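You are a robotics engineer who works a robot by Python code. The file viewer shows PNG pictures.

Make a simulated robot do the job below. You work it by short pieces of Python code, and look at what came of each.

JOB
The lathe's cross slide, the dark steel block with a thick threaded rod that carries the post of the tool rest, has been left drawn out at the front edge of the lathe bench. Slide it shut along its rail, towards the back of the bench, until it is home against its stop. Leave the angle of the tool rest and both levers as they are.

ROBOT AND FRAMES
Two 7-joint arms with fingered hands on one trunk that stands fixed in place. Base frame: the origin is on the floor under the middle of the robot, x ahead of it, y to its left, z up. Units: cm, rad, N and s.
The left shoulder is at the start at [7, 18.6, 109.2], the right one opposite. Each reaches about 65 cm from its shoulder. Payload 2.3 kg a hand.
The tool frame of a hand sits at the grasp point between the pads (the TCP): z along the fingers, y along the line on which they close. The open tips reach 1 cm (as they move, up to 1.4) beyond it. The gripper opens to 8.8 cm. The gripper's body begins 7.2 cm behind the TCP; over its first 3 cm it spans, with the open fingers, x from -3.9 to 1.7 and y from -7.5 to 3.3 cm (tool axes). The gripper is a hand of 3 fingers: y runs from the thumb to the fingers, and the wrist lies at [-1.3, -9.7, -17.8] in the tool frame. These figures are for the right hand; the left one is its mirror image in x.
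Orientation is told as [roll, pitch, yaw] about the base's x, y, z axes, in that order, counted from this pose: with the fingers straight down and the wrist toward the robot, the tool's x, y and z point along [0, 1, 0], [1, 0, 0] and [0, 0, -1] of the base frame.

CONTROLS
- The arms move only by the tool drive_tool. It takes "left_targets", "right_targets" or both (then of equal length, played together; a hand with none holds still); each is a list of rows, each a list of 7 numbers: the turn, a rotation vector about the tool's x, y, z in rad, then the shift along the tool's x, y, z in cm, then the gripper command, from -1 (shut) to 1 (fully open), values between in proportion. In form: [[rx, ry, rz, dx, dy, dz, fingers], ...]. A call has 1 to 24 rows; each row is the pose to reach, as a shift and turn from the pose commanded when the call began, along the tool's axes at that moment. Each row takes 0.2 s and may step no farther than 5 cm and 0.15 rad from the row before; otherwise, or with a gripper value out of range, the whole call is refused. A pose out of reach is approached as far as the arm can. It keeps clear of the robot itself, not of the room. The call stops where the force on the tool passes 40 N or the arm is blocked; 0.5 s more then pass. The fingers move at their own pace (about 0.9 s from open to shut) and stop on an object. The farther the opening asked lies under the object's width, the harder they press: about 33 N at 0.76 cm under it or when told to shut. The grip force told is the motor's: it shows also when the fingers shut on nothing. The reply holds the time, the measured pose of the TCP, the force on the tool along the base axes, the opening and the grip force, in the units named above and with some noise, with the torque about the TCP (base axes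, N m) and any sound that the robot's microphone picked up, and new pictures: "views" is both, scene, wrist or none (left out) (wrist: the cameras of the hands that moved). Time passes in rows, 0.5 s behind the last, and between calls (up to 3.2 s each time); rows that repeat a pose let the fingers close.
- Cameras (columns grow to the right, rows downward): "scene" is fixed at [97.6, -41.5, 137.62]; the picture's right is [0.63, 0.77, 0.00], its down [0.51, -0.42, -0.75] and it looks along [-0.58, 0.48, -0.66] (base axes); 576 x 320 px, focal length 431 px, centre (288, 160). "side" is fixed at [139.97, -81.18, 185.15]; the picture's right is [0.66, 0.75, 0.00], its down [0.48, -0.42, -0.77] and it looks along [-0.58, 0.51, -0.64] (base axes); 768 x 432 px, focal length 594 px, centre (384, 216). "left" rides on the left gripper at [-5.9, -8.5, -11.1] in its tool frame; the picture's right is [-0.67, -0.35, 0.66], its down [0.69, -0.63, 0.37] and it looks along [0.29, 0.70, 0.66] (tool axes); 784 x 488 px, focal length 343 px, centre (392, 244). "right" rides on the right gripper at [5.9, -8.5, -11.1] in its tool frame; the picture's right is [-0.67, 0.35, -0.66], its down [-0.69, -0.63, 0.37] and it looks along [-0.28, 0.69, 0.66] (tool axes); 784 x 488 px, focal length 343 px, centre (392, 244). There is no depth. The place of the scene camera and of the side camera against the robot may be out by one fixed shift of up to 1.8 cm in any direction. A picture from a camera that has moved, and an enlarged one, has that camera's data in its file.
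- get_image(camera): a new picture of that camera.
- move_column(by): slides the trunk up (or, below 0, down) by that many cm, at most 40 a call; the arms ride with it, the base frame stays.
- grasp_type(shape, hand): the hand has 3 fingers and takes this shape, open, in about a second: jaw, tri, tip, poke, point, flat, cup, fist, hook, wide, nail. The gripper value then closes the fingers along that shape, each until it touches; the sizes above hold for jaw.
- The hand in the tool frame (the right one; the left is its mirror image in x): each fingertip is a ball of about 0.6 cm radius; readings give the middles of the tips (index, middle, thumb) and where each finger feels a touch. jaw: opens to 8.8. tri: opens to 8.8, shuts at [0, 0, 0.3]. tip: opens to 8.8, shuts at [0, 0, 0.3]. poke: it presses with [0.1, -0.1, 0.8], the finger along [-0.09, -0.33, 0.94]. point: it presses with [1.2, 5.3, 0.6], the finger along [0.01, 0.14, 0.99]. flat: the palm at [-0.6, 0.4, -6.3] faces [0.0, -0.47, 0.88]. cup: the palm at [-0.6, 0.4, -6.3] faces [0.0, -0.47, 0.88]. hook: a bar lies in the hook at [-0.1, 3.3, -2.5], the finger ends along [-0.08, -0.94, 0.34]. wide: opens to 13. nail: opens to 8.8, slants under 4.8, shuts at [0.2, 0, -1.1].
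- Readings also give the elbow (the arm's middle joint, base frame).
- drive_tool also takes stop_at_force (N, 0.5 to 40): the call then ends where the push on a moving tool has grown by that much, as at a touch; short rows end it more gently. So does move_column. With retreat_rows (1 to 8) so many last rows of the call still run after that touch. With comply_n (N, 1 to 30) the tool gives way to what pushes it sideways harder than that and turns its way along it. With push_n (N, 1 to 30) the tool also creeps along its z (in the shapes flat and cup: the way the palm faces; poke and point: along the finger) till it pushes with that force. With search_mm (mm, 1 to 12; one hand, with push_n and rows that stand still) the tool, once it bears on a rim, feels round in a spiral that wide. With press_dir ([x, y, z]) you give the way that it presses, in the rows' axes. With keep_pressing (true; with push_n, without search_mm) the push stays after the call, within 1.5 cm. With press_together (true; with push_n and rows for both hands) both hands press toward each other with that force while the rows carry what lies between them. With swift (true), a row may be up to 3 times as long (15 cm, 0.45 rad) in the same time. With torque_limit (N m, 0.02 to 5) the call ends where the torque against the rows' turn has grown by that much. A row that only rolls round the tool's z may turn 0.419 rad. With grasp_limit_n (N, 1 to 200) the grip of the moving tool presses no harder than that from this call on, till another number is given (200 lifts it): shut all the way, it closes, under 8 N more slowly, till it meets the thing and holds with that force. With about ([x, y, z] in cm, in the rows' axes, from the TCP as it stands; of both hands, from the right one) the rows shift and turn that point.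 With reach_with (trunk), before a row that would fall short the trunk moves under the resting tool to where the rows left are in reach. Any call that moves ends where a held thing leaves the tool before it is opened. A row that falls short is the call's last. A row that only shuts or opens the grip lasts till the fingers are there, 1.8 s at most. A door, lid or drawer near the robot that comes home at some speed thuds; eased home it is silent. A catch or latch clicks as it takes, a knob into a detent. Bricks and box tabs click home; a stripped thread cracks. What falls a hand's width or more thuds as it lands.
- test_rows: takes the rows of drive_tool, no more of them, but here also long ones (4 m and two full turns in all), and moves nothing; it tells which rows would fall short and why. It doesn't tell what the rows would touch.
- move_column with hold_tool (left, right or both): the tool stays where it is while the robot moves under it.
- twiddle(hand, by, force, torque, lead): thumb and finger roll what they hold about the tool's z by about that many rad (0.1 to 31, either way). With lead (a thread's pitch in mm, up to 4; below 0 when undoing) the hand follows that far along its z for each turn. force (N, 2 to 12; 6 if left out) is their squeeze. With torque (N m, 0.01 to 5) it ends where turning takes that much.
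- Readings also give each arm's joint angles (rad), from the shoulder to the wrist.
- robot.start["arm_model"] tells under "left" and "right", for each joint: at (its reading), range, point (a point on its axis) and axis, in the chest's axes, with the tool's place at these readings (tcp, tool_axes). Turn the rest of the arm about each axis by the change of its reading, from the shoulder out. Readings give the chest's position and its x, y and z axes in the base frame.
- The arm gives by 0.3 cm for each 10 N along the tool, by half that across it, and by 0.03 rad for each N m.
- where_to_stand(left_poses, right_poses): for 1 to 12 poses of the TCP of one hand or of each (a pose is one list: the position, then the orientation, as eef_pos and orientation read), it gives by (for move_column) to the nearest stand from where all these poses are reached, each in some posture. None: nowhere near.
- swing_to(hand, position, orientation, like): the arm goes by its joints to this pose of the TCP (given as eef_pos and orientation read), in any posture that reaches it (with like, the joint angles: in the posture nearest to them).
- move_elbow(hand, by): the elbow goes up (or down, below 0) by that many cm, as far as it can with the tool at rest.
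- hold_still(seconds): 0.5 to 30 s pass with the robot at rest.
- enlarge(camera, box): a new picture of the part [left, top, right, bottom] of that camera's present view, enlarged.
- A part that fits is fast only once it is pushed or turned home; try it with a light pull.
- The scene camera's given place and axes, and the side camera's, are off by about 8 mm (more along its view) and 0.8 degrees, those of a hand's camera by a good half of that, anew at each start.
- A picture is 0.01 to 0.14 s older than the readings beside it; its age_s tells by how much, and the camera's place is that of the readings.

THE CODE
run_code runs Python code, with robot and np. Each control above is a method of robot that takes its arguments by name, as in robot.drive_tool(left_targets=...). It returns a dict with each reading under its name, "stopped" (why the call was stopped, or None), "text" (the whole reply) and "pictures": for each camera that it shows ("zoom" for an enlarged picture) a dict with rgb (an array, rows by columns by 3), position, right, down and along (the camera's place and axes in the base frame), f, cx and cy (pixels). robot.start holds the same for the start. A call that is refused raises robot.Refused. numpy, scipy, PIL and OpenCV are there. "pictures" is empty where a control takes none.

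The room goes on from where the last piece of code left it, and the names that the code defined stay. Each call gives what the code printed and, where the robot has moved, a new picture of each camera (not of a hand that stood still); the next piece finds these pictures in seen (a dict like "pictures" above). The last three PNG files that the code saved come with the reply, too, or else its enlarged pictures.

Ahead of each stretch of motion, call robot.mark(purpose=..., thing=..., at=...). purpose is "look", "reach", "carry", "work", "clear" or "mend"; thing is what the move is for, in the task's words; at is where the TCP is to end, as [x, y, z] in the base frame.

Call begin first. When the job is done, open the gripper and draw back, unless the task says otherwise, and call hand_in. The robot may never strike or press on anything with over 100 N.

Request:
begin()

```text
The code runs in /workdir/runs/start0.
time: 0.0
left_eef_pos: [37.21, 15.05, 96.62]
left_orientation: [0.0, 0.002, -0.001]
left_contact_force: [0.8, -0.8, 0.3]
left_torque: [0.01, -0.01, 0.01]
left_gripper_width: 8.76
left_gripper_force: 0.1
left_shape: jaw
left_fingertips: [[-0.53, 4.92, 0.15], [0.89, 5.01, 0.34], [-0.03, -4.98, 0.1]]
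left_joint angles: [2.941, -0.073, 0.089, 2.37, 0.23, 0.08, -0.115]
left_elbow: [13.8, 16.64, 131.34]
right_eef_pos: [42.55, -19.28, 102.98]
right_orientation: [-0.001, 0.002, 0.002]
right_contact_force: [-0.1, 0.1, 0.9]
right_torque: [-0.04, -0.02, 0.0]
right_gripper_width: 8.79
right_gripper_force: 0.1
right_shape: jaw
right_fingertips: [[0.49, 4.93, 0.22], [-0.96, 5.06, 0.28], [0.07, -5.0, 0.15]]
right_joint angles: [2.943, 0.096, -0.009, 1.974, -0.178, -0.321, 0.091]
right_elbow: [13.79, -20.71, 131.29]
trunk travel left (down, up): [-65.0, 19.0]
chest position: [0.42, -0.17, 109.2]
chest axes: [[1.0, -0.0002, -0.0036], [0.0002, 1.0, 0.0004], [0.0036, -0.0004, 1.0]]
at 0 s; pictures: scene, right, left, side
```

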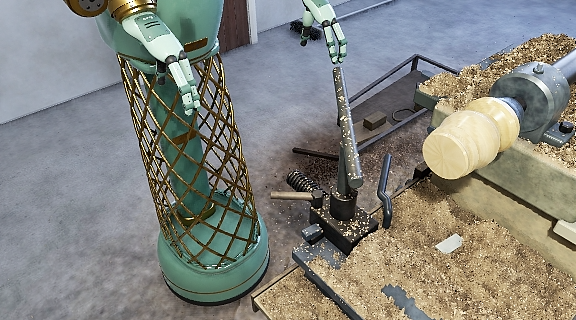

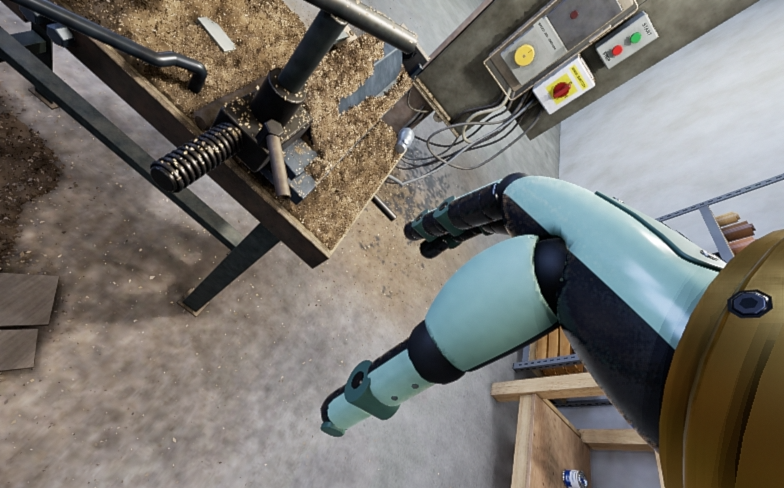

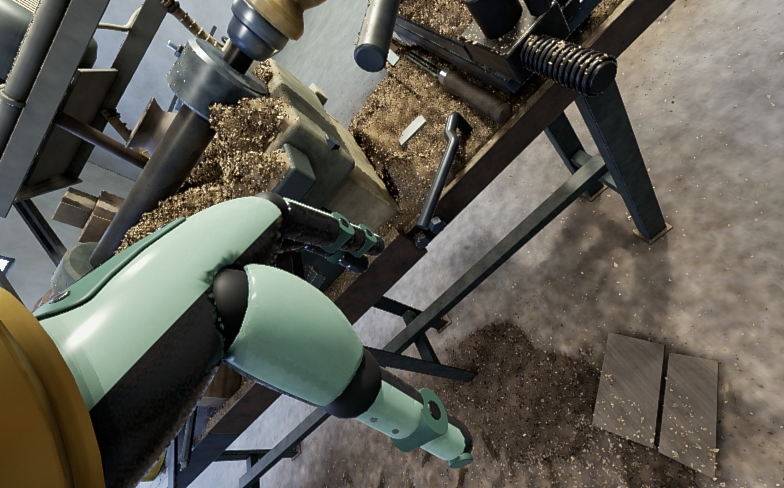

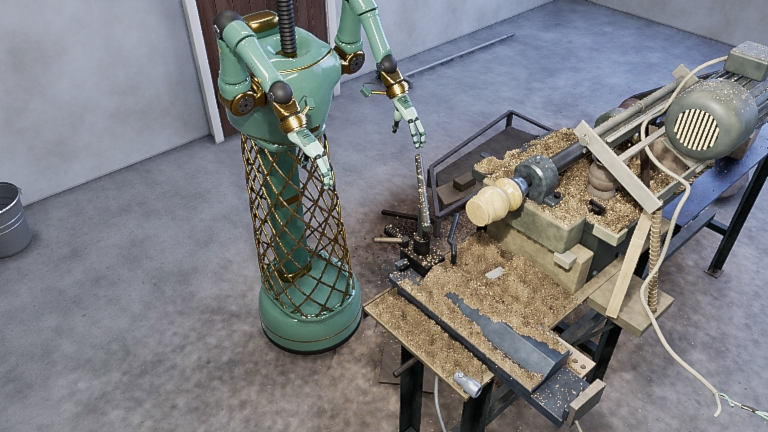

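```python
from PIL import Image
import numpy as np
print(robot.start.keys())
for k,v in robot.start['pictures'].items():
    print(k, {a:(np.round(b,4).tolist() if a!='rgb' else b.shape) for a,b in v.items()})
Z={}
def zoom(cam,box,name):
    r=robot.enlarge(camera=cam,box=box)
    p=r['pictures']['zoom']
    Z[name]=p
    Image.fromarray(p['rgb']).save(name+'.png')
    print(name,{a:(np.round(b,4).tolist() if a!='rgb' else b.shape) for a,b in p.items()})
    return p
zoom('scene',[260,130,440,290],'z_scene1')
zoom('side',[350,190,510,330],'z_side1')
zoom('right',[130,0,430,220],'z_right1')
```

```text
dict_keys(['stopped', 'text', 'time', 'left_eef_pos', 'left_orientation', 'left_contact_force', 'left_torque', 'left_gripper_width', 'left_gripper_force', 'left_shape', 'left_fingertips', 'left_joint angles', 'left_elbow', 'right_eef_pos', 'right_orientation', 'right_contact_force', 'right_torque', 'right_gripper_width', 'right_gripper_force', 'right_shape', 'right_fingertips', 'right_joint angles', 'right_elbow', 'trunk travel left (down, up)', 'chest position', 'chest axes', 'pictures', 'arm_model'])
scene {'position': [97.6, -41.5, 137.62], 'right': [0.6331, 0.7741, 0.0], 'down': [0.5095, -0.4167, -0.7528], 'along': [-0.5828, 0.4766, -0.6582], 'f': 431.0, 'cx': 288.0, 'cy': 160.0, 'age_s': 0.078, 'rgb': (320, 576, 3)}
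right {'position': [34.15, -13.28, 114.18], 'right': [0.3507, -0.6696, 0.6548], 'down': [-0.6289, -0.6864, -0.3651], 'along': [0.6939, -0.2837, -0.6618], 'f': 343.4, 'cx': 392.0, 'cy': 244.0, 'age_s': 0.014, 'rgb': (488, 784, 3)}
left {'position': [28.78, 9.08, 107.8], 'right': [-0.3481, -0.6706, -0.655], 'down': [-0.63, 0.6848, -0.3663], 'along': [0.6943, 0.2851, -0.6608], 'f': 343.4, 'cx': 392.0, 'cy': 244.0, 'age_s': 0.024, 'rgb': (488, 784, 3)}
side {'position': [139.97, -81.18, 185.15], 'right': [0.6608, 0.7506, 0.0], 'down': [0.4793, -0.4219, -0.7696], 'along': [-0.5776, 0.5085, -0.6386], 'f': 593.5, 'cx': 384.0, 'cy': 216.0, 'age_s': 0.119, 'rgb': (432, 768, 3)}
z_scene1 {'position': [97.6, -41.5, 137.62], 'right': [0.6331, 0.7741, 0.0], 'down': [0.5095, -0.4167, -0.7528], 'along': [-0.5828, 0.4766, -0.6582], 'f': 862.0, 'cx': 164.0, 'cy': 60.0, 'age_s': 0.078, 'rgb': (320, 576, 3)}
z_side1 {'position': [139.97, -81.18, 185.15], 'right': [0.6608, 0.7506, 0.0], 'down': [0.4793, -0.4219, -0.7696], 'along': [-0.5776, 0.5085, -0.6386], 'f': 1831.2, 'cx': 242.1, 'cy': 80.2, 'age_s': 0.119, 'rgb': (432, 768, 3)}
z_right1 {'position': [34.15, -13.28, 114.18], 'right': [0.3507, -0.6696, 0.6548], 'down': [-0.6289, -0.6864, -0.3651], 'along': [0.6939, -0.2837, -0.6618], 'f': 761.6, 'cx': 640.4, 'cy': 541.2, 'age_s': 0.014, 'rgb': (488, 784, 3)}
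at 0 s; pictures: z_scene1.png, z_side1.png, z_right1.png
```

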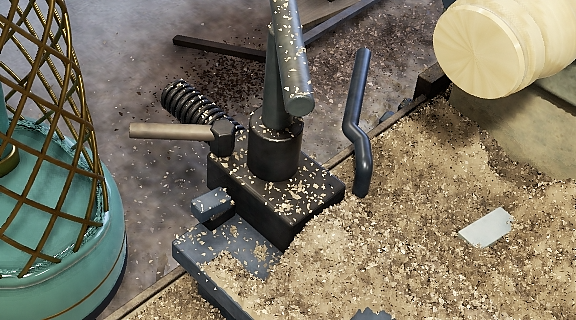

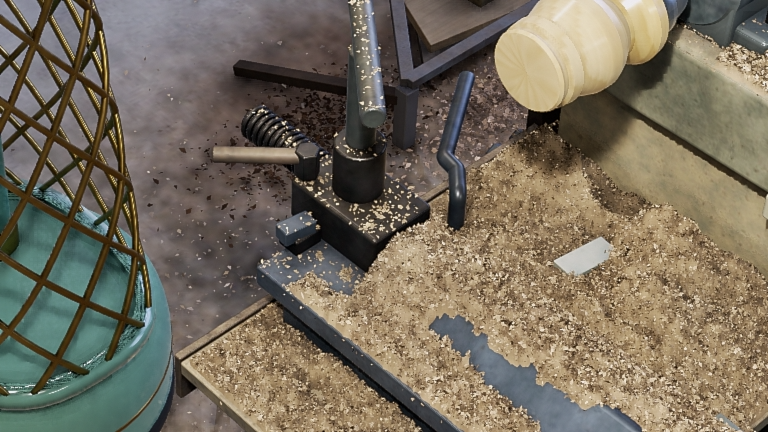

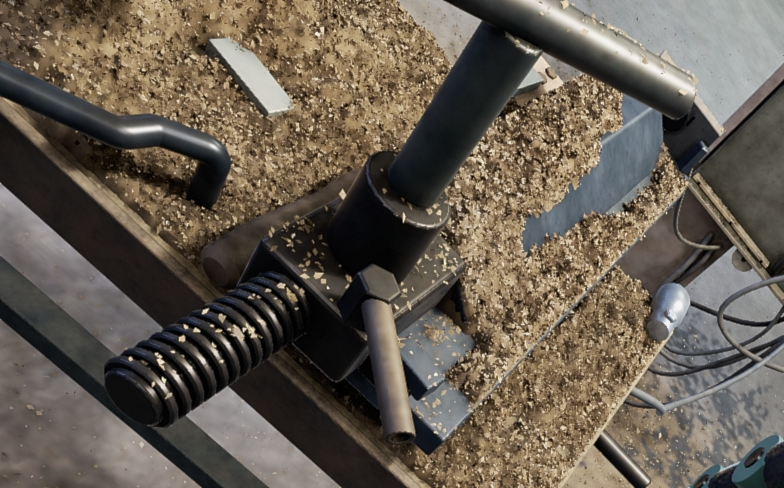

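```python
zoom('left',[370,0,690,200],'z_left1')
zoom('scene',[280,160,400,260],'z_scene2')
zoom('side',[365,205,475,295],'z_side2')
```

```text
z_left1 {'position': [28.78, 9.08, 107.8], 'right': [-0.3481, -0.6706, -0.655], 'down': [-0.63, 0.6848, -0.3663], 'along': [0.6943, 0.2851, -0.6608], 'f': 837.8, 'cx': 55.3, 'cy': 595.4, 'age_s': 0.024, 'rgb': (488, 784, 3)}
z_scene2 {'position': [97.6, -41.5, 137.62], 'right': [0.6331, 0.7741, 0.0], 'down': [0.5095, -0.4167, -0.7528], 'along': [-0.5828, 0.4766, -0.6582], 'f': 1379.1, 'cx': 121.6, 'cy': 0.0, 'age_s': 0.078, 'rgb': (320, 576, 3)}
z_side2 {'position': [139.97, -81.18, 185.15], 'right': [0.6608, 0.7506, 0.0], 'down': [0.4793, -0.4219, -0.7696], 'along': [-0.5776, 0.5085, -0.6386], 'f': 2848.6, 'cx': 211.2, 'cy': 52.8, 'age_s': 0.119, 'rgb': (432, 768, 3)}
at 0 s; pictures: z_left1.png, z_scene2.png, z_side2.png
```

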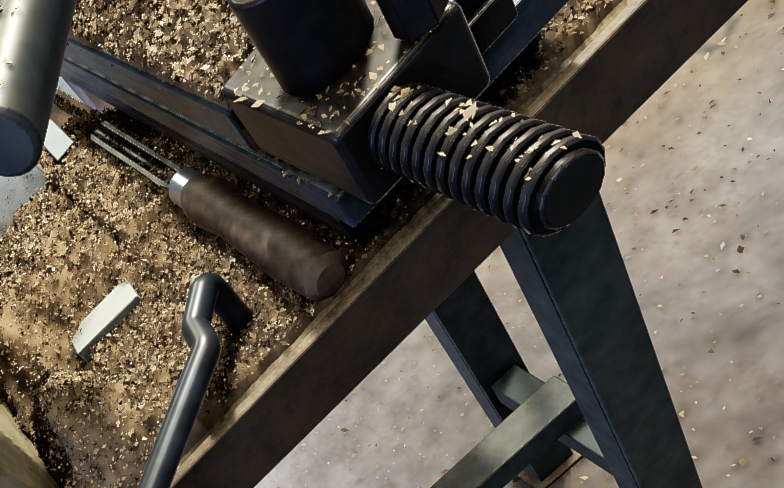

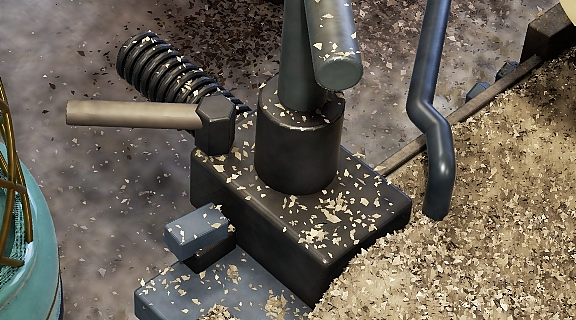

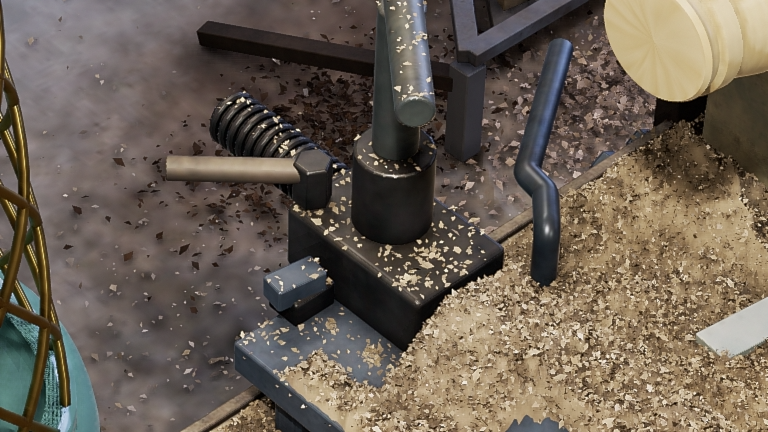

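```python
S=robot.start['pictures']
for k in S: Z[k]=S[k]
def ray(p,uv):
    d=np.array(p['along'])+np.array(p['right'])*(uv[0]-p['cx'])/p['f']+np.array(p['down'])*(uv[1]-p['cy'])/p['f']
    return np.array(p['position'],float), d/np.linalg.norm(d)
def proj(p,X):
    v=np.array(X,float)-np.array(p['position'])
    z=v@np.array(p['along'])
    return np.array([p['cx']+p['f']*(v@np.array(p['right']))/z, p['cy']+p['f']*(v@np.array(p['down']))/z])
def tri(obs):
    A=np.zeros((3,3));b=np.zeros(3);R=[]
    for n,uv in obs.items():
        o,d=ray(Z[n],uv);R.append((o,d))
        M=np.eye(3)-np.outer(d,d);A+=M;b+=M@o
    X=np.linalg.solve(A,b)
    return np.round(X,2),[round(float(np.linalg.norm(np.cross(X-o,d))),2) for o,d in R]
def onz(n,uv,z):
    o,d=ray(Z[n],uv);return np.round(o+d*(z-o[2])/d[2],2)
P={
'rod_end':{'z_right1':(133,397),'z_left1':(573,187)},
'FL':{'z_right1':(262,240),'z_left1':(335,135)},
'FR':{'z_right1':(368,342),'z_left1':(455,3),'z_scene2':(191,150),'z_side2':(290,208)},
'BL':{'z_left1':(225,90),'z_scene2':(411,202),'z_side2':(503,248)},
'BR':{'z_right1':(465,265),'z_scene2':(329,262),'z_side2':(420,305)},
'lever_end':{'z_right1':(400,437),'z_scene2':(67,113),'z_side2':(167,168)},
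'hex_top':{'z_right1':(378,283),'z_scene2':(216,107),'z_side2':(313,160)},
'rest_endR':{'z_right1':(690,100),'z_scene2':(339,73),'z_side2':(415,110)},
'rest_endL':{'left':(371,58),'scene':(337,68),'side':(418,155)},
'blk_FLbot':{'z_left1':(372,203),'z_right1':(237,292)},
'blk_FRbot':{'z_left1':(490,82),'z_right1':(335,380)},
'plate_FR':{'z_right1':(441,441),'z_scene2':(135,292),'z_side2':(235,342)},
'lever2_base':{'z_right1':(200,200),'z_left1':(240,322),'z_scene2':(435,215),'z_side2':(543,280)},
'chip':{'z_right1':(250,77),'z_left1':(106,320),'z_scene1':(486,227),'z_side1':(583,256)},
}
for k,v in P.items(): print(k,*tri(v))
```

```text
rod_end [51.88 -4.31 82.14] [0.28, 0.28]
FL [61.38 -1.94 84.08] [0.17, 0.17]
FR [61.48 -7.67 84.46] [0.58, 0.71, 0.45, 1.13]
BL [70.95 -1.23 84.35] [0.86, 0.56, 0.94]
BR [71.32 -7.42 84.68] [0.75, 0.41, 0.85]
lever_end [ 57.02 -11.97  86.78] [0.69, 0.54, 1.02]
hex_top [62.15 -6.37 87.49] [0.67, 0.43, 0.94]
rest_endR [ 72.76 -10.24 100.06] [0.67, 0.27, 0.85]
rest_endL [50.21  8.66 99.63] [0.61, 0.17, 0.78]
blk_FLbot [61.62 -1.91 79.76] [0.14, 0.14]
blk_FRbot [61.39 -8.18 80.07] [0.33, 0.33]
plate_FR [ 64.13 -13.45  80.45] [0.74, 0.63, 1.03]
lever2_base [68.28  5.41 75.63] [0.56, 0.71, 0.56, 1.1]
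chip [78.14 10.61 76.16] [0.42, 0.86, 0.59, 0.95]
at 0 s; pictures: none, as the robot has not moved
```

```python
zoom('side',[360,240,620,430],'z_side3')
zoom('right',[230,70,370,210],'z_right2')
zoom('left',[385,0,565,120],'z_left2')
```

```text
z_side3 {'position': [139.97, -81.18, 185.15], 'right': [0.6608, 0.7506, 0.0], 'down': [0.4793, -0.4219, -0.7696], 'along': [-0.5776, 0.5085, -0.6386], 'f': 1349.3, 'cx': 143.0, 'cy': -54.6, 'age_s': 0.119, 'rgb': (432, 768, 3)}
z_right2 {'position': [34.15, -13.28, 114.18], 'right': [0.3507, -0.6696, 0.6548], 'down': [-0.6289, -0.6864, -0.3651], 'along': [0.6939, -0.2837, -0.6618], 'f': 1196.8, 'cx': 712.7, 'cy': 606.5, 'age_s': 0.014, 'rgb': (488, 784, 3)}
z_left2 {'position': [28.78, 9.08, 107.8], 'right': [-0.3481, -0.6706, -0.655], 'down': [-0.63, 0.6848, -0.3663], 'along': [0.6943, 0.2851, -0.6608], 'f': 1396.3, 'cx': 54.5, 'cy': 992.3, 'age_s': 0.024, 'rgb': (488, 784, 3)}
at 0 s; pictures: z_side3.png, z_right2.png, z_left2.png
```

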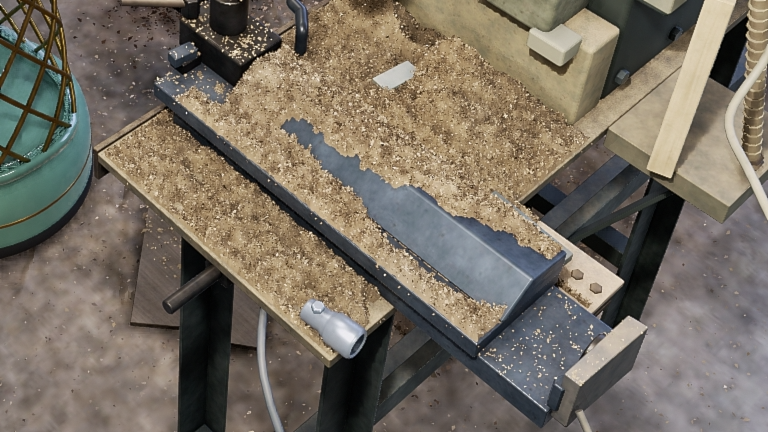

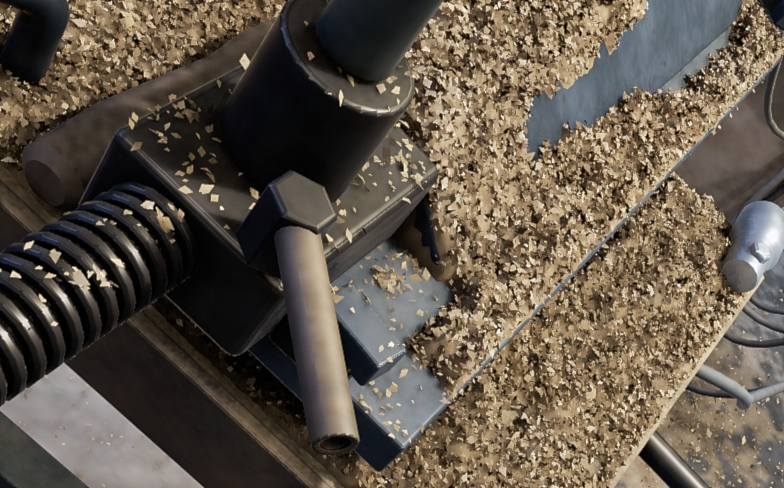

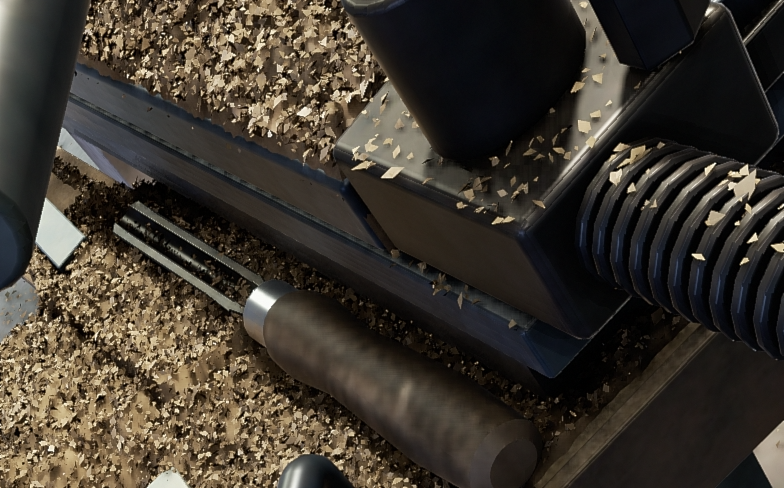

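```python
zoom('side',[490,335,620,432],'z_side4')
zoom('right',[340,0,470,130],'z_right3')
zoom('scene',[240,220,420,320],'z_scene3')
```

```text
z_side4 {'position': [139.97, -81.18, 185.15], 'right': [0.6608, 0.7506, 0.0], 'down': [0.4793, -0.4219, -0.7696], 'along': [-0.5776, 0.5085, -0.6386], 'f': 2643.0, 'cx': -377.6, 'cy': -530.0, 'age_s': 0.119, 'rgb': (432, 768, 3)}
z_right3 {'position': [34.15, -13.28, 114.18], 'right': [0.3507, -0.6696, 0.6548], 'down': [-0.6289, -0.6864, -0.3651], 'along': [0.6939, -0.2837, -0.6618], 'f': 1288.9, 'cx': 343.2, 'cy': 915.9, 'age_s': 0.014, 'rgb': (488, 784, 3)}
z_scene3 {'position': [97.6, -41.5, 137.62], 'right': [0.6331, 0.7741, 0.0], 'down': [0.5095, -0.4167, -0.7528], 'along': [-0.5828, 0.4766, -0.6582], 'f': 1379.1, 'cx': 153.6, 'cy': -192.0, 'age_s': 0.078, 'rgb': (320, 576, 3)}
at 0 s; pictures: z_side4.png, z_right3.png, z_scene3.png
```

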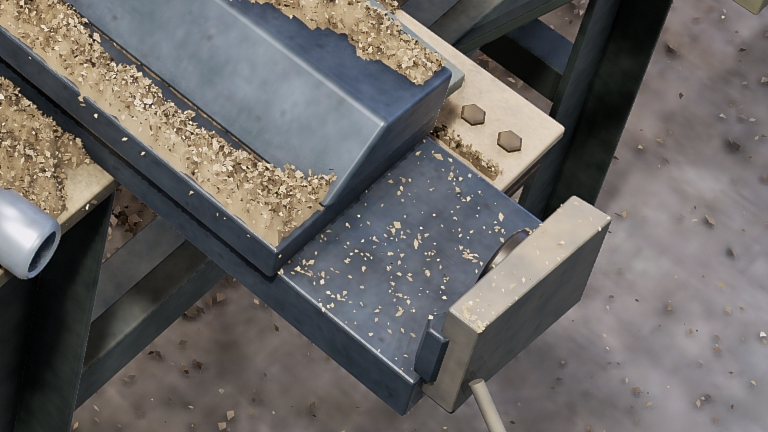

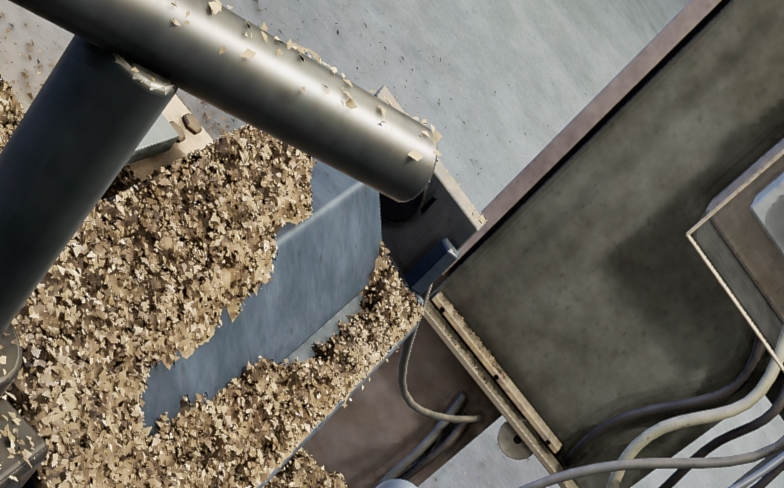

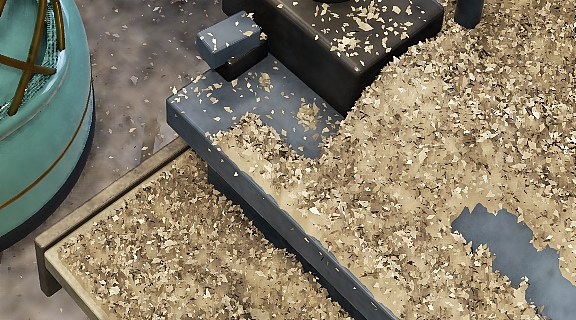

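```python
from scipy.optimize import least_squares
from scipy.spatial.transform import Rotation as Rot
P['plate_FR']={'z_right2':(405,449),'z_scene3':(166,99),'z_side2':(235,342)}
P['plate_FRbot']={'z_right2':(379,471),'z_scene3':(167,122),'z_side2':(235,367)}
P['FL']={'z_right2':(119,131),'z_left2':(521,231)}
P['FR']={'z_right2':(288,294),'z_left2':(722,8),'z_scene2':(191,152),'z_side2':(290,208)}
P['BL']={'z_left2':(337,148),'z_scene2':(411,202),'z_side2':(503,248)}
P['BR']={'z_right2':(436,173),'z_scene2':(329,264),'z_side2':(420,305)}
P['lever_end']={'z_right2':(335,443),'z_scene2':(67,113),'z_side2':(167,168)}
P['hex_top']={'z_right2':(303,200),'z_scene2':(216,107),'z_side2':(313,160)}
P['blk_FRbot']={'z_left2':(779,137),'z_right2':(235,357)}
del P['blk_FLbot']
P['plate_BR']={'z_side4':(277,248),'z_right3':(424,309)}
P['bench_FR']={'z_scene3':(36,240),'z_side1':(176,357),'right':(328,257)}
P['stop_topR']={'z_side4':(450,308),'z_right3':(485,220)}
P['stop_topL']={'z_side4':(574,196),'z_right3':(379,93)}
P['socket']={'z_side3':(318,307),'z_right2':(760,252)}
def camof(n):
    for c in ['scene','side','right','left']:
        if c in n: return c
cams=['scene','side','right','left']
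def corr(p,c,x):
    i=cams.index(c);t=x[3+6*i:6+6*i]+(x[:3] if i<2 else 0);R=Rot.from_rotvec(x[6+6*i:9+6*i]).as_matrix()
    q=dict(p);q['position']=np.array(p['position'])+t
    for a in ['right','down','along']: q[a]=R@np.array(p[a])
    return q
names=list(P)
X0=np.concatenate([np.zeros(27)]+[tri(P[k])[0] for k in names])
def res(x):
    r=list(x[:3]/0.9)
    for i in range(4):
        s=1 if i<2 else 0.55
        r+=list(x[3+6*i:6+6*i]/(0.55*s))+list(x[6+6*i:9+6*i]/(0.009*s))
    for j,k in enumerate(names):
        X=x[27+3*j:30+3*j]
        for n,uv in P[k].items():
            q=corr(Z[n],camof(n),x)
            sig=0.7*q['f']/S[camof(n)]['f']
            r+=list((proj(q,X)-np.array(uv))/sig)
    return np.array(r)
sol=least_squares(res,X0,loss='soft_l1')
xs=sol.x
print(sol.cost,np.round(xs[:27],3))
PT={k:xs[27+3*j:30+3*j] for j,k in enumerate(names)}
for k in names: print(k,np.round(PT[k],2),[np.round(proj(corr(Z[n],camof(n),xs),PT[k])-np.array(uv),1).tolist() for n,uv in P[k].items()])
def onzc(p,c,uv,z):
    o,d=ray(corr(p,c,xs),uv);return np.round(o+d*(z-o[2])/d[2],2)
d=PT['plate_BR']-PT['plate_FR'];print('dir',d,np.degrees(np.arctan2(d[1],d[0])))
zb=PT['plate_FRbot'][2]
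for uv in [(275,277),(413,381),(430,383)]: print(uv,onzc(Z['z_side4'],'side',uv,zb))
```

```text
13.222279753955558 [-0.482 -0.004 -0.37  -0.569  0.259 -0.541 -0.002  0.012 -0.001  0.263
 -0.261  0.292 -0.001 -0.005  0.011 -0.192  0.295 -0.003  0.     0.003
 -0.003  0.291 -0.294  0.042  0.    -0.005  0.002]
rod_end [51.38 -4.19 82.99] [[-0.3, 0.8], [-0.7, -0.4]]
FL [60.77 -1.83 84.71] [[-0.0, 0.1], [-0.1, -0.0]]
FR [61.   -8.09 84.59] [[-0.4, -1.2], [0.6, -0.2], [0.1, 0.9], [-1.2, -0.2]]
BL [70.4  -1.95 84.62] [[-0.5, 0.0], [-0.3, -0.5], [-0.4, 1.9]]
BR [70.45 -7.82 84.48] [[-0.3, -1.4], [-1.3, 0.6], [-0.3, 0.8]]
lever_end [ 56.31 -12.34  86.64] [[0.3, 0.8], [1.3, -0.5], [0.0, -0.1]]
hex_top [61.4  -6.82 87.46] [[0.2, 0.8], [0.7, -0.6], [0.7, -0.2]]
rest_endR [ 71.86 -10.59  99.76] [[-0.1, -0.5], [-0.3, -0.0], [-1.1, 2.2]]
rest_endL [49.61  7.96 99.74] [[0.2, -0.0], [0.3, -0.0], [0.3, -1.0]]
blk_FRbot [60.82 -8.06 80.75] [[-0.2, -0.1], [-0.1, 0.2]]
plate_FR [ 63.4  -13.93  80.45] [[-0.3, -0.9], [-0.3, 0.3], [-1.7, 0.5]]
lever2_base [67.59  4.85 75.98] [[0.8, -1.4], [1.2, 0.9], [-0.7, -0.3], [0.4, 0.7]]
chip [77.3  10.02 76.51] [[-0.2, 0.9], [-1.5, -0.3], [-0.5, -0.1], [1.1, 0.2]]
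plate_FRbot [ 63.4  -13.88  78.54] [[-0.2, -0.7], [-0.3, -0.1], [-1.1, 1.0]]
plate_BR [106.9  -13.55  81.39] [[3.5, -2.2], [0.5, 5.0]]
bench_FR [ 63.05 -22.02  75.5 ] [[1.0, 0.5], [-0.3, -1.1], [0.1, 0.2]]
stop_topR [114.55 -12.28  84.32] [[1.6, -1.3], [0.3, 2.0]]
stop_topL [114.67  -3.22  83.95] [[-0.7, 0.8], [-0.1, -0.8]]
socket [ 93.88 -20.24  78.58] [[-0.8, 0.4], [-0.3, -1.3]]
dir [43.50407629  0.3813038   0.94090118] 0.5021722354918424
(275, 277) [106.89 -13.21  78.54]
(413, 381) [114.25 -12.75  78.54]
(430, 383) [114.8  -12.26  78.54]
at 0 s; pictures: none, as the robot has not moved
```

```python
import cv2
for j in robot.start['arm_model']['right']['joints'] if 'joints' in robot.start['arm_model']['right'] else [robot.start['arm_model']['right']]: print(j)
R0=np.array([[0,1,0],[1,0,0],[0,0,-1]],float).T
def Rof(o): return Rot.from_euler('xyz',o).as_matrix()@R0
def rows_for(p0,o0,poses):
    Ra=Rof(o0);out=[]
    for p,R,g in poses:
        rv=Rot.from_matrix(Ra.T@R).as_rotvec();d=Ra.T@(np.array(p)-np.array(p0))
        out.append([*map(float,rv),*map(float,d),float(g)])
    return out
p0=np.array(robot.start['right_eef_pos']);o0=robot.start['right_orientation']
for pitch in [-40,-50,-60]:
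    o=[0,np.radians(pitch),0]
    print(pitch,np.round(Rof(o)[:,2],2))
    poses=[([46.5,-4.3,82.5],Rof(o),-1),([50.2,-4.3,82.5],Rof(o),-1),([55,-4.3,82.5],Rof(o),-1),([60,-4.3,82.5],Rof(o),-1)]
    print(robot.test_rows(right_targets=rows_for(p0,o0,poses))['text'])
    print(robot.where_to_stand(right_poses=[list(p)+o for p,_,_ in poses])['text'])
ims=[]
for n in ['z_right1','z_left1','z_side2']:
    q=corr(Z[n],camof(n),xs);im=Z[n]['rgb'].copy()
    for x,rad in [(51.4,1.15),(51.9,1.65),(60.9,1.65)]:
        for a in np.linspace(0,2*np.pi,40):
            uv=proj(q,[x,-4.25+rad*np.cos(a),82.95+rad*np.sin(a)])
            cv2.circle(im,tuple(int(round(v)) for v in uv),1,(255,0,0),-1)
    Image.fromarray(im).save('ov_'+n+'.png')
```

```text
{'at': [2.94175, 0.09582, -0.0096, 1.97467, -0.17767, -0.32097, 0.09058], 'range': [[-1.15192, 2.96706], [-0.40143, 2.56563], [-2.56563, 2.56563], [0.03491, 2.51327], [-2.86234, 2.86234], [-2.00713, 2.00713], [-3.00197, 3.00197]], 'point': [[6.6, -13.18, 0.0], [6.6, -18.55, 0.0], [7.94, -19.21, 6.7], [13.3, -20.76, 21.89], [20.18, -20.77, 19.97], [32.03, -20.36, 11.87], [35.37, -20.36, 7.5]], 'axis': [[0.0, -1.0, 0.0004], [0.9808, -0.0001, -0.1949], [0.194, -0.0953, 0.9764], [0.028, 0.9954, 0.0916], [0.8254, 0.0287, -0.5638], [0.0721, -0.9959, 0.0549], [0.6066, 0.0001, -0.795]], 'slides': [False, False, False, False, False, False, False], 'tcp': [41.83, -19.09, -5.85], 'tool_axes': [[-0.0002, 1.0, 0.0], [1.0, 0.0002, 0.006], [0.006, 0.0, -1.0]]}
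-40 [ 0.64  0.   -0.77]
every row is in reach
right fingertips at the last pose, as now bent (base frame): [[63.8, -3.7, 85.7], [64.0, -5.1, 85.7], [56.2, -4.1, 79.4]]
by: -20.0
-50 [ 0.77  0.   -0.64]
every row is in reach
right fingertips at the last pose, as now bent (base frame): [[63.3, -3.7, 86.3], [63.4, -5.1, 86.3], [56.8, -4.1, 78.8]]
by: -20.0
-60 [ 0.87  0.   -0.5 ]
every row is in reach
right fingertips at the last pose, as now bent (base frame): [[62.6, -3.7, 86.8], [62.7, -5.1, 86.9], [57.6, -4.1, 78.3]]
by: -20.0
at 0 s; pictures: scene, side, ov_z_right1.png, ov_z_left1.png, ov_z_side2.png
```

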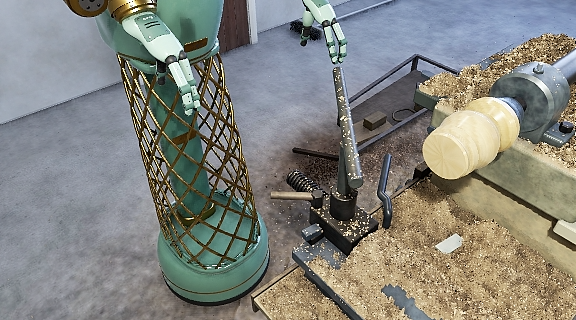

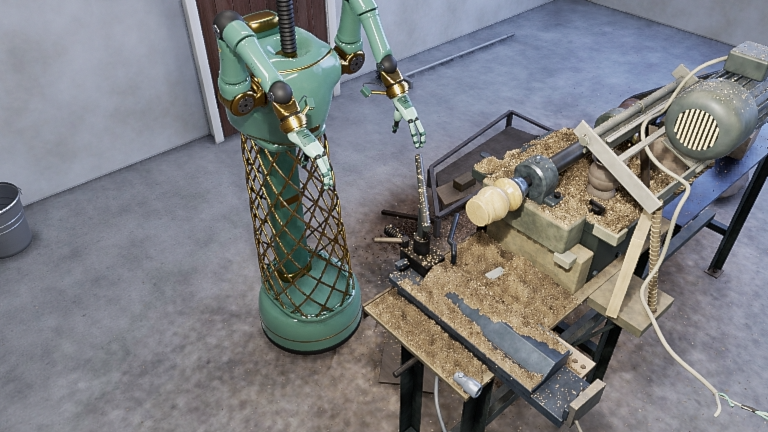

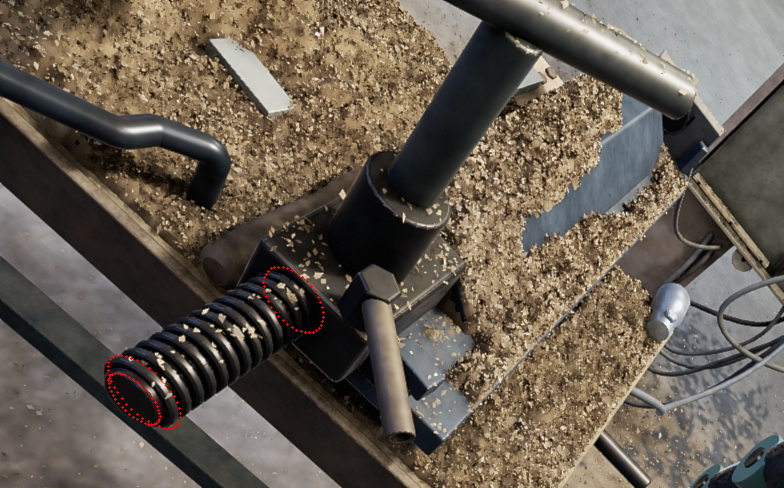

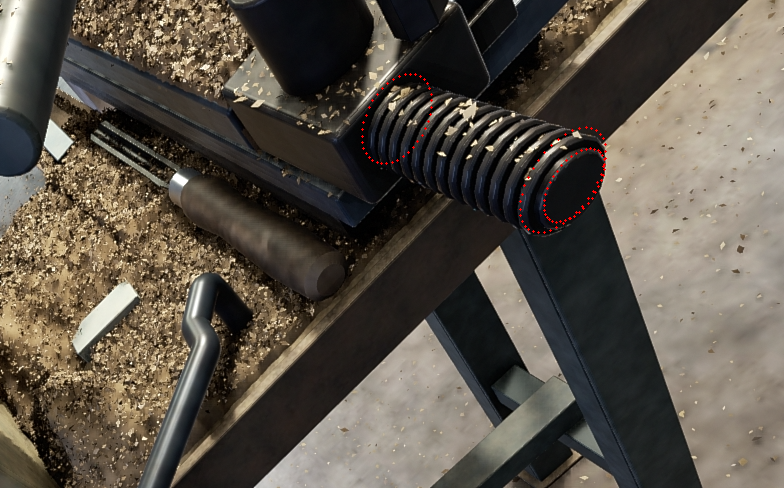

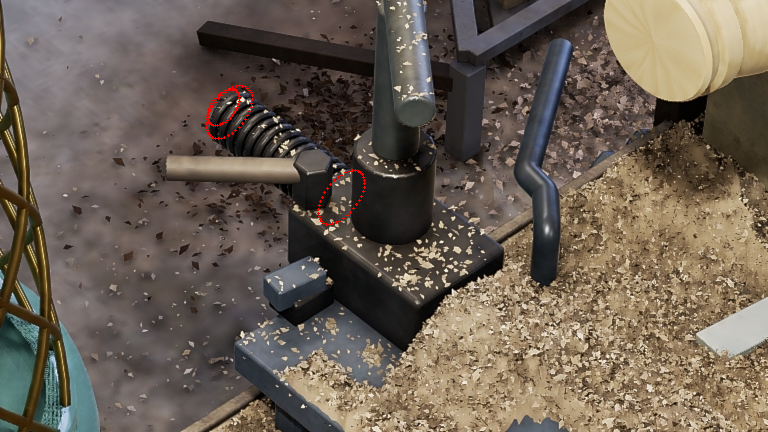

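```python
oP=[0,np.radians(-52),0];RP=Rof(oP)
pre=np.array([47.8,-4.0,82.55])
ctrl=np.array([43.0,-6.5,85.5])
N=13;poses=[]
rv=Rot.from_matrix(Rof(o0).T@RP).as_rotvec()
for i in range(1,N+1):
    t=i/N;s=0.5-0.5*np.cos(np.pi*t);s=0.75*s+0.25*t
    p=(1-s)**2*p0+2*s*(1-s)*ctrl+s*s*pre
    poses.append((p,Rof(o0)@Rot.from_rotvec(rv*s).as_matrix(),max(-1,1-2*i/8)))
rows=rows_for(p0,o0,poses)
print(np.round(np.linalg.norm(np.diff(np.vstack([np.zeros(7),rows])[:,3:6],axis=0),axis=1),2))
t=robot.test_rows(right_targets=rows+rows_for(p0,o0,[([x,-4.0,82.55],RP,-1) for x in (52,56,59,61)]))['text'];print(t)
if 'every row is in reach' in t:
    robot.mark(purpose='reach',thing="the cross slide's threaded rod",at=pre.tolist())
    r=robot.drive_tool(right_targets=rows,views='both')
    print(r['text'])
```

```text
[1.29 2.12 2.77 3.17 3.3  3.18 2.86 2.41 1.92 1.45 1.03 0.68 0.38]
every row is in reach
right fingertips at the last pose, as now bent (base frame): [[64.1, -3.4, 86.5], [64.3, -4.8, 86.5], [58.0, -3.8, 78.7]]
time: 4.4
left_eef_pos: [37.18, 14.88, 96.59]
left_orientation: [0.0, 0.002, -0.001]
left_contact_force: [0.4, 0.6, -0.8]
left_torque: [0.0, 0.0, 0.0]
left_gripper_width: 8.76
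left_gripper_force: 0.1
left_shape: jaw
left_fingertips: [[-0.53, 4.92, 0.15], [0.89, 5.01, 0.34], [-0.03, -4.98, 0.1]]
left_joint angles: [2.943, -0.072, 0.091, 2.37, 0.262, 0.082, -0.147]
left_elbow: [13.8, 16.64, 131.34]
right_eef_pos: [47.85, -3.77, 82.79]
right_orientation: [0.001, -0.908, -0.001]
right_contact_force: [0.4, -0.3, -0.1]
right_torque: [0.04, -0.03, -0.01]
right_gripper_width: 0.0
right_gripper_force: 32.7
right_shape: jaw
right_fingertips: [[0.43, -0.48, 0.06], [-0.98, 0.0, 0.14], [-0.16, 0.52, -0.15]]
right_joint angles: [1.522, -0.227, 0.361, 1.627, 0.204, 1.74, -0.342]
right_elbow: [28.99, -12.66, 106.15]
right joints allow a turn about the tool's z of: [5.411, -1.396]
trunk travel left (down, up): [-65.0, 19.0]
chest position: [0.38, 0.14, 109.26]
chest axes: [[1.0, 0.0, -0.0043], [0.0, 1.0, -0.0008], [0.0043, 0.0008, 1.0]]
at 4 s; pictures: scene, right, side
```

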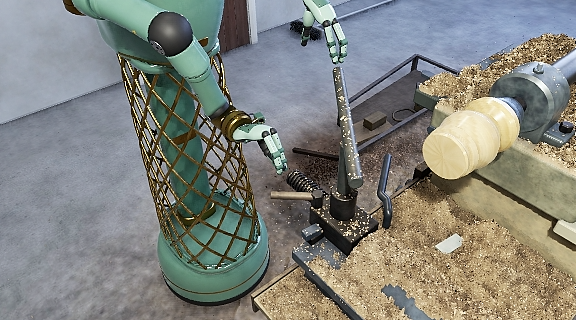

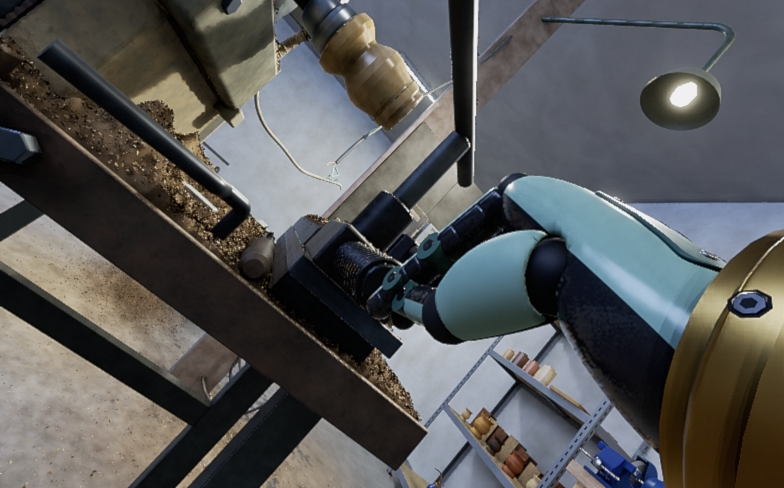

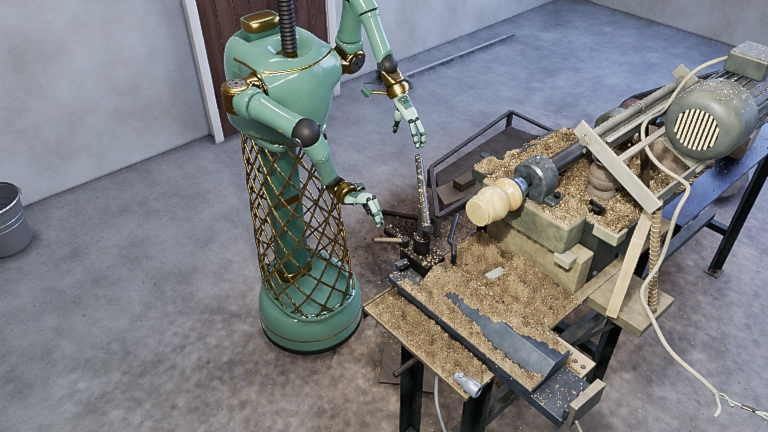

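```python
pc=np.array(r['right_eef_pos']);Rc=Rof(r['right_orientation'])
tips=[pc+Rc@np.array(t) for t in r['right_fingertips']];print(np.round(tips,2))
for cam,box,n in [('right',[290,200,450,350],'z_right4'),('scene',[245,130,345,210],'z_scene4'),('left',[500,10,680,150],'z_left4')]:
    p=zoom(cam,box,n);im=p['rgb'].copy()
    q=corr(p,cam,xs) if cam!='right' else p
    for a in np.linspace(0,2*np.pi,30):
        uv=proj(q,[51.4,-4.2+1.15*np.cos(a),82.9+1.15*np.sin(a)])
        cv2.circle(im,tuple(int(round(v)) for v in uv),1,(255,0,0),-1)
    for t in tips: cv2.circle(im,tuple(int(round(v)) for v in proj(q,t)),2,(255,255,0),-1)
    Image.fromarray(im).save(n+'.png')
```

```text
[[47.6  -3.34 82.37]
 [47.96 -4.75 82.7 ]
 [48.05 -3.93 83.29]]
z_right4 {'position': [33.79, 2.14, 82.91], 'right': [-0.3016, -0.6704, 0.6779], 'down': [-0.1002, -0.6848, -0.7218], 'along': [0.9482, -0.2856, 0.1393], 'f': 1117.0, 'cx': 463.6, 'cy': 143.1, 'age_s': 0.015, 'rgb': (488, 784, 3)}
z_scene4 {'position': [97.6, -41.5, 137.62], 'right': [0.6331, 0.7741, 0.0], 'down': [0.5095, -0.4167, -0.7528], 'along': [-0.5828, 0.4766, -0.6582], 'f': 1723.9, 'cx': 260.0, 'cy': 120.0, 'age_s': 0.113, 'rgb': (320, 576, 3)}
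z_left4 {'position': [28.81, 9.13, 107.77], 'right': [-0.3498, -0.6703, -0.6544], 'down': [-0.6311, 0.6849, -0.3642], 'along': [0.6924, 0.2857, -0.6627], 'f': 1196.8, 'cx': -298.2, 'cy': 815.7, 'age_s': 0.025, 'rgb': (488, 784, 3)}
at 4 s; pictures: z_right4.png, z_scene4.png, z_left4.png
```

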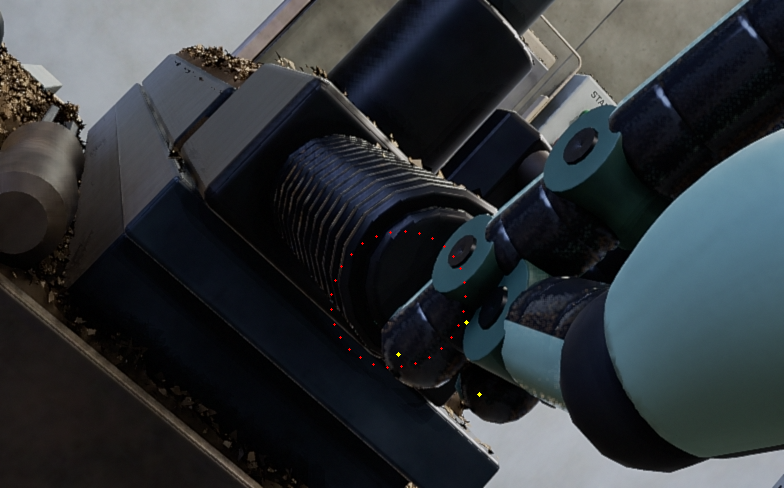

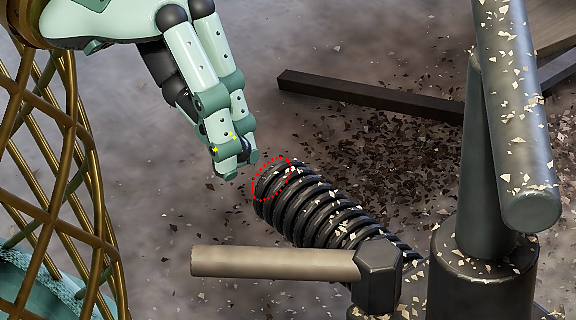

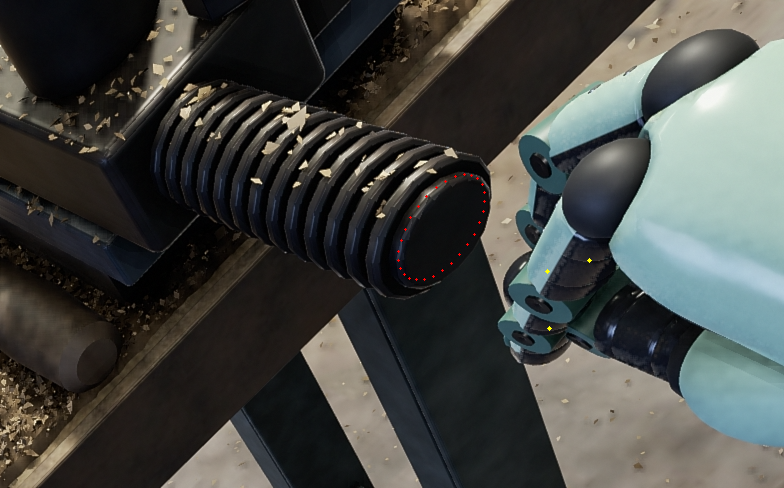

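```python
xsq=[48.7,49.7,50.7,51.7,52.7,53.7,54.7,55.6,56.3]+list(56.3+0.25*np.arange(1,16))
poses=[]
for x in xsq:
    k=min(1,(x-47.8)/1.9)
    poses.append(([x,-4.0-0.2*k+0.012*max(0,x-50),82.55+0.1*k],RP,-1))
rows=rows_for(pre,oP,poses)
t=robot.test_rows(right_targets=rows)['text'];print(t)
if 'every row is in reach' in t:
    robot.mark(purpose='work',thing='the cross slide, slid shut along its rail to its stop',at=[58.3,-4.1,82.65])
    r=robot.drive_tool(right_targets=rows,stop_at_force=20,views='both')
    print(r['text'])
    zoom('side',[490,335,620,432],'z_side5')
    zoom('side',[350,190,510,330],'z_side6')
```

```text
every row is in reach
right fingertips at the last pose, as now bent (base frame): [[59.8, -3.5, 82.4], [60.2, -4.9, 82.7], [60.2, -4.0, 83.3]]
time: 9.3
left_eef_pos: [37.0, 14.98, 96.72]
left_orientation: [0.0, 0.0, -0.001]
left_contact_force: [0.2, 0.4, 0.4]
left_torque: [0.0, -0.02, -0.02]
left_gripper_width: 8.76
left_gripper_force: 0.1
left_shape: jaw
left_fingertips: [[-0.53, 4.92, 0.15], [0.89, 5.01, 0.34], [-0.03, -4.98, 0.1]]
left_joint angles: [2.93, -0.073, 0.089, 2.358, 0.26, 0.077, -0.148]
left_elbow: [14.0, 16.27, 130.9]
right_eef_pos: [56.13, -3.98, 82.97]
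right_orientation: [-0.001, -0.908, 0.001]
right_contact_force: [-12.3, -1.4, 1.6]
right_torque: [0.05, 0.0, -0.02]
right_gripper_width: 0.0
right_gripper_force: 5.1
right_shape: jaw
right_fingertips: [[0.5, -0.42, 0.09], [-0.96, -0.53, -0.14], [-0.08, 0.34, -0.08]]
right_joint angles: [1.459, -0.211, 0.319, 1.145, 0.178, 1.306, -0.391]
right_elbow: [28.72, -12.99, 104.68]
right joints allow a turn about the tool's z of: [1.047, -2.793]
trunk travel left (down, up): [-65.0, 19.0]
chest position: [-0.13, 0.06, 109.26]
chest axes: [[1.0, 0.0, 0.0011], [0.0, 1.0, -0.0002], [-0.0011, 0.0002, 1.0]]
stopped in row 14 (right hand): the force on the tool changed by as much as was asked; the commanded pose now lies on the row's line, as far along as the tool got
z_side5 {'position': [139.97, -81.18, 185.15], 'right': [0.6608, 0.7506, 0.0], 'down': [0.4793, -0.4219, -0.7696], 'along': [-0.5776, 0.5085, -0.6386], 'f': 2643.0, 'cx': -377.6, 'cy': -530.0, 'age_s': 0.116, 'rgb': (432, 768, 3)}
z_side6 {'position': [139.97, -81.18, 185.15], 'right': [0.6608, 0.7506, 0.0], 'down': [0.4793, -0.4219, -0.7696], 'along': [-0.5776, 0.5085, -0.6386], 'f': 1831.2, 'cx': 242.1, 'cy': 80.2, 'age_s': 0.067, 'rgb': (432, 768, 3)}
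at 11 s; pictures: scene, right, side, z_side5.png, z_side6.png
```

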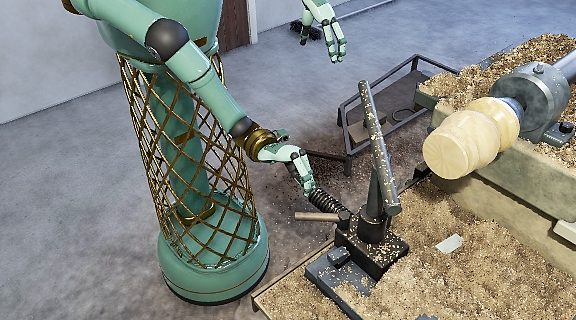

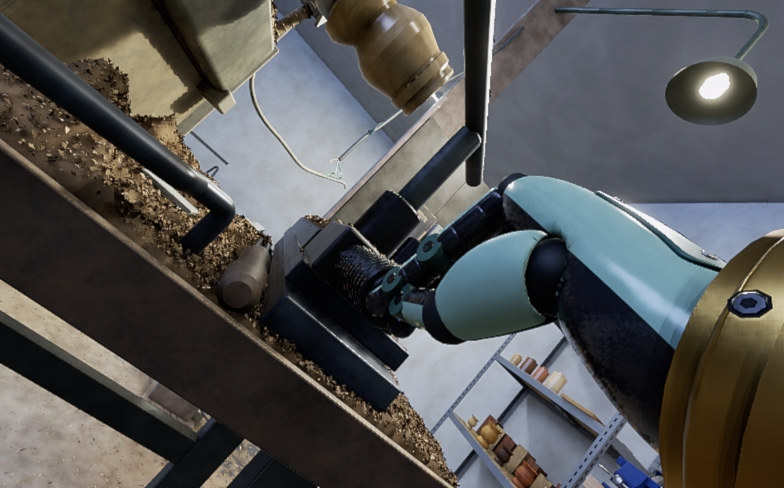

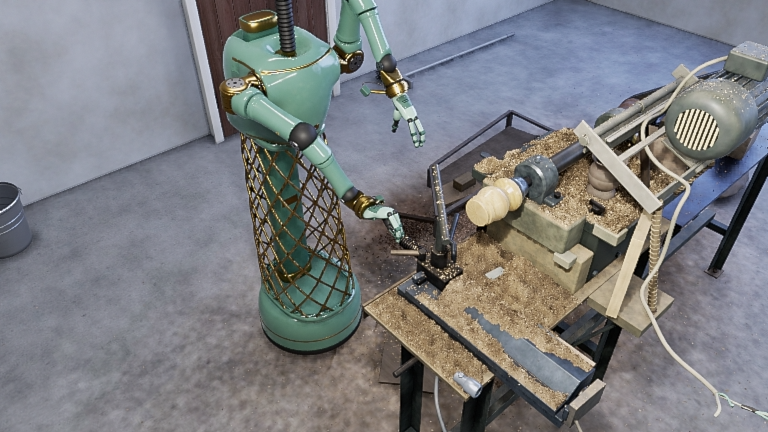

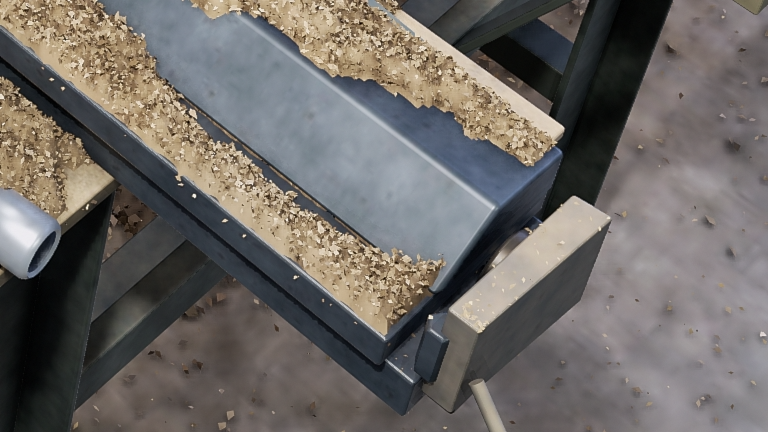

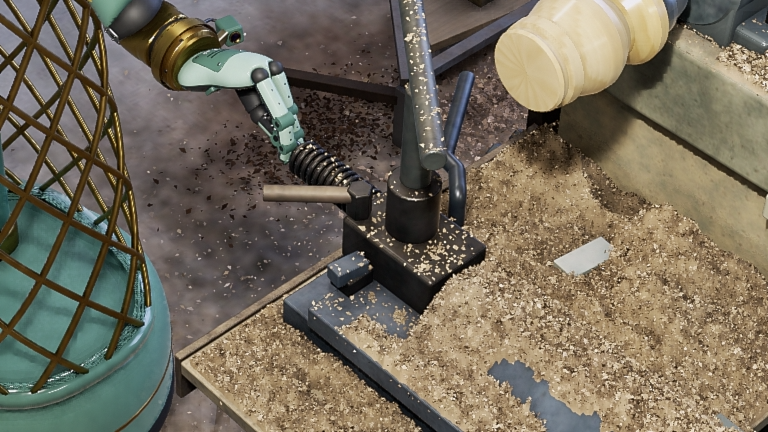

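```python
zoom('side',[545,368,615,428],'z_side7')
for nm,uv in [('before',(275,277)),('now',(380,365)),('rail end',(413,381))]: print(nm,onzc(Z['z_side5'],'side',uv,zb))
for nm,uv in [('before',(277,248)),('now',(387,337))]: print(nm,onzc(Z['z_side5'],'side',uv,PT['plate_FR'][2]))
a=Z['z_side4']['rgb'][130:432,330:650];b=Z['z_side5']['rgb'][130:432,330:650]
im=np.hstack([a,b]);im=(255*(im/255.)**0.7).astype(np.uint8)
Image.fromarray(im).resize((1600,755),Image.LANCZOS).save('cmp.png')
zoom('right',[220,180,440,420],'z_right5')
```

```text
z_side7 {'position': [139.97, -81.18, 185.15], 'right': [0.6608, 0.7506, 0.0], 'down': [0.4793, -0.4219, -0.7696], 'along': [-0.5776, 0.5085, -0.6386], 'f': 4272.9, 'cx': -1027.2, 'cy': -1094.4, 'age_s': 0.07, 'rgb': (432, 768, 3)}
before [106.89 -13.21  78.54]
now [112.8  -13.22  78.54]
rail end [114.25 -12.75  78.54]
before [106.58 -13.16  80.45]
now [112.64 -13.08  80.45]
z_right5 {'position': [42.24, 2.02, 83.22], 'right': [-0.3033, -0.6695, 0.6781], 'down': [-0.0996, -0.6855, -0.7213], 'along': [0.9476, -0.2863, 0.1412], 'f': 698.2, 'cx': 518.1, 'cy': 130.1, 'age_s': 0.034, 'rgb': (488, 784, 3)}
at 14 s; pictures: z_side7.png, cmp.png, z_right5.png
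```

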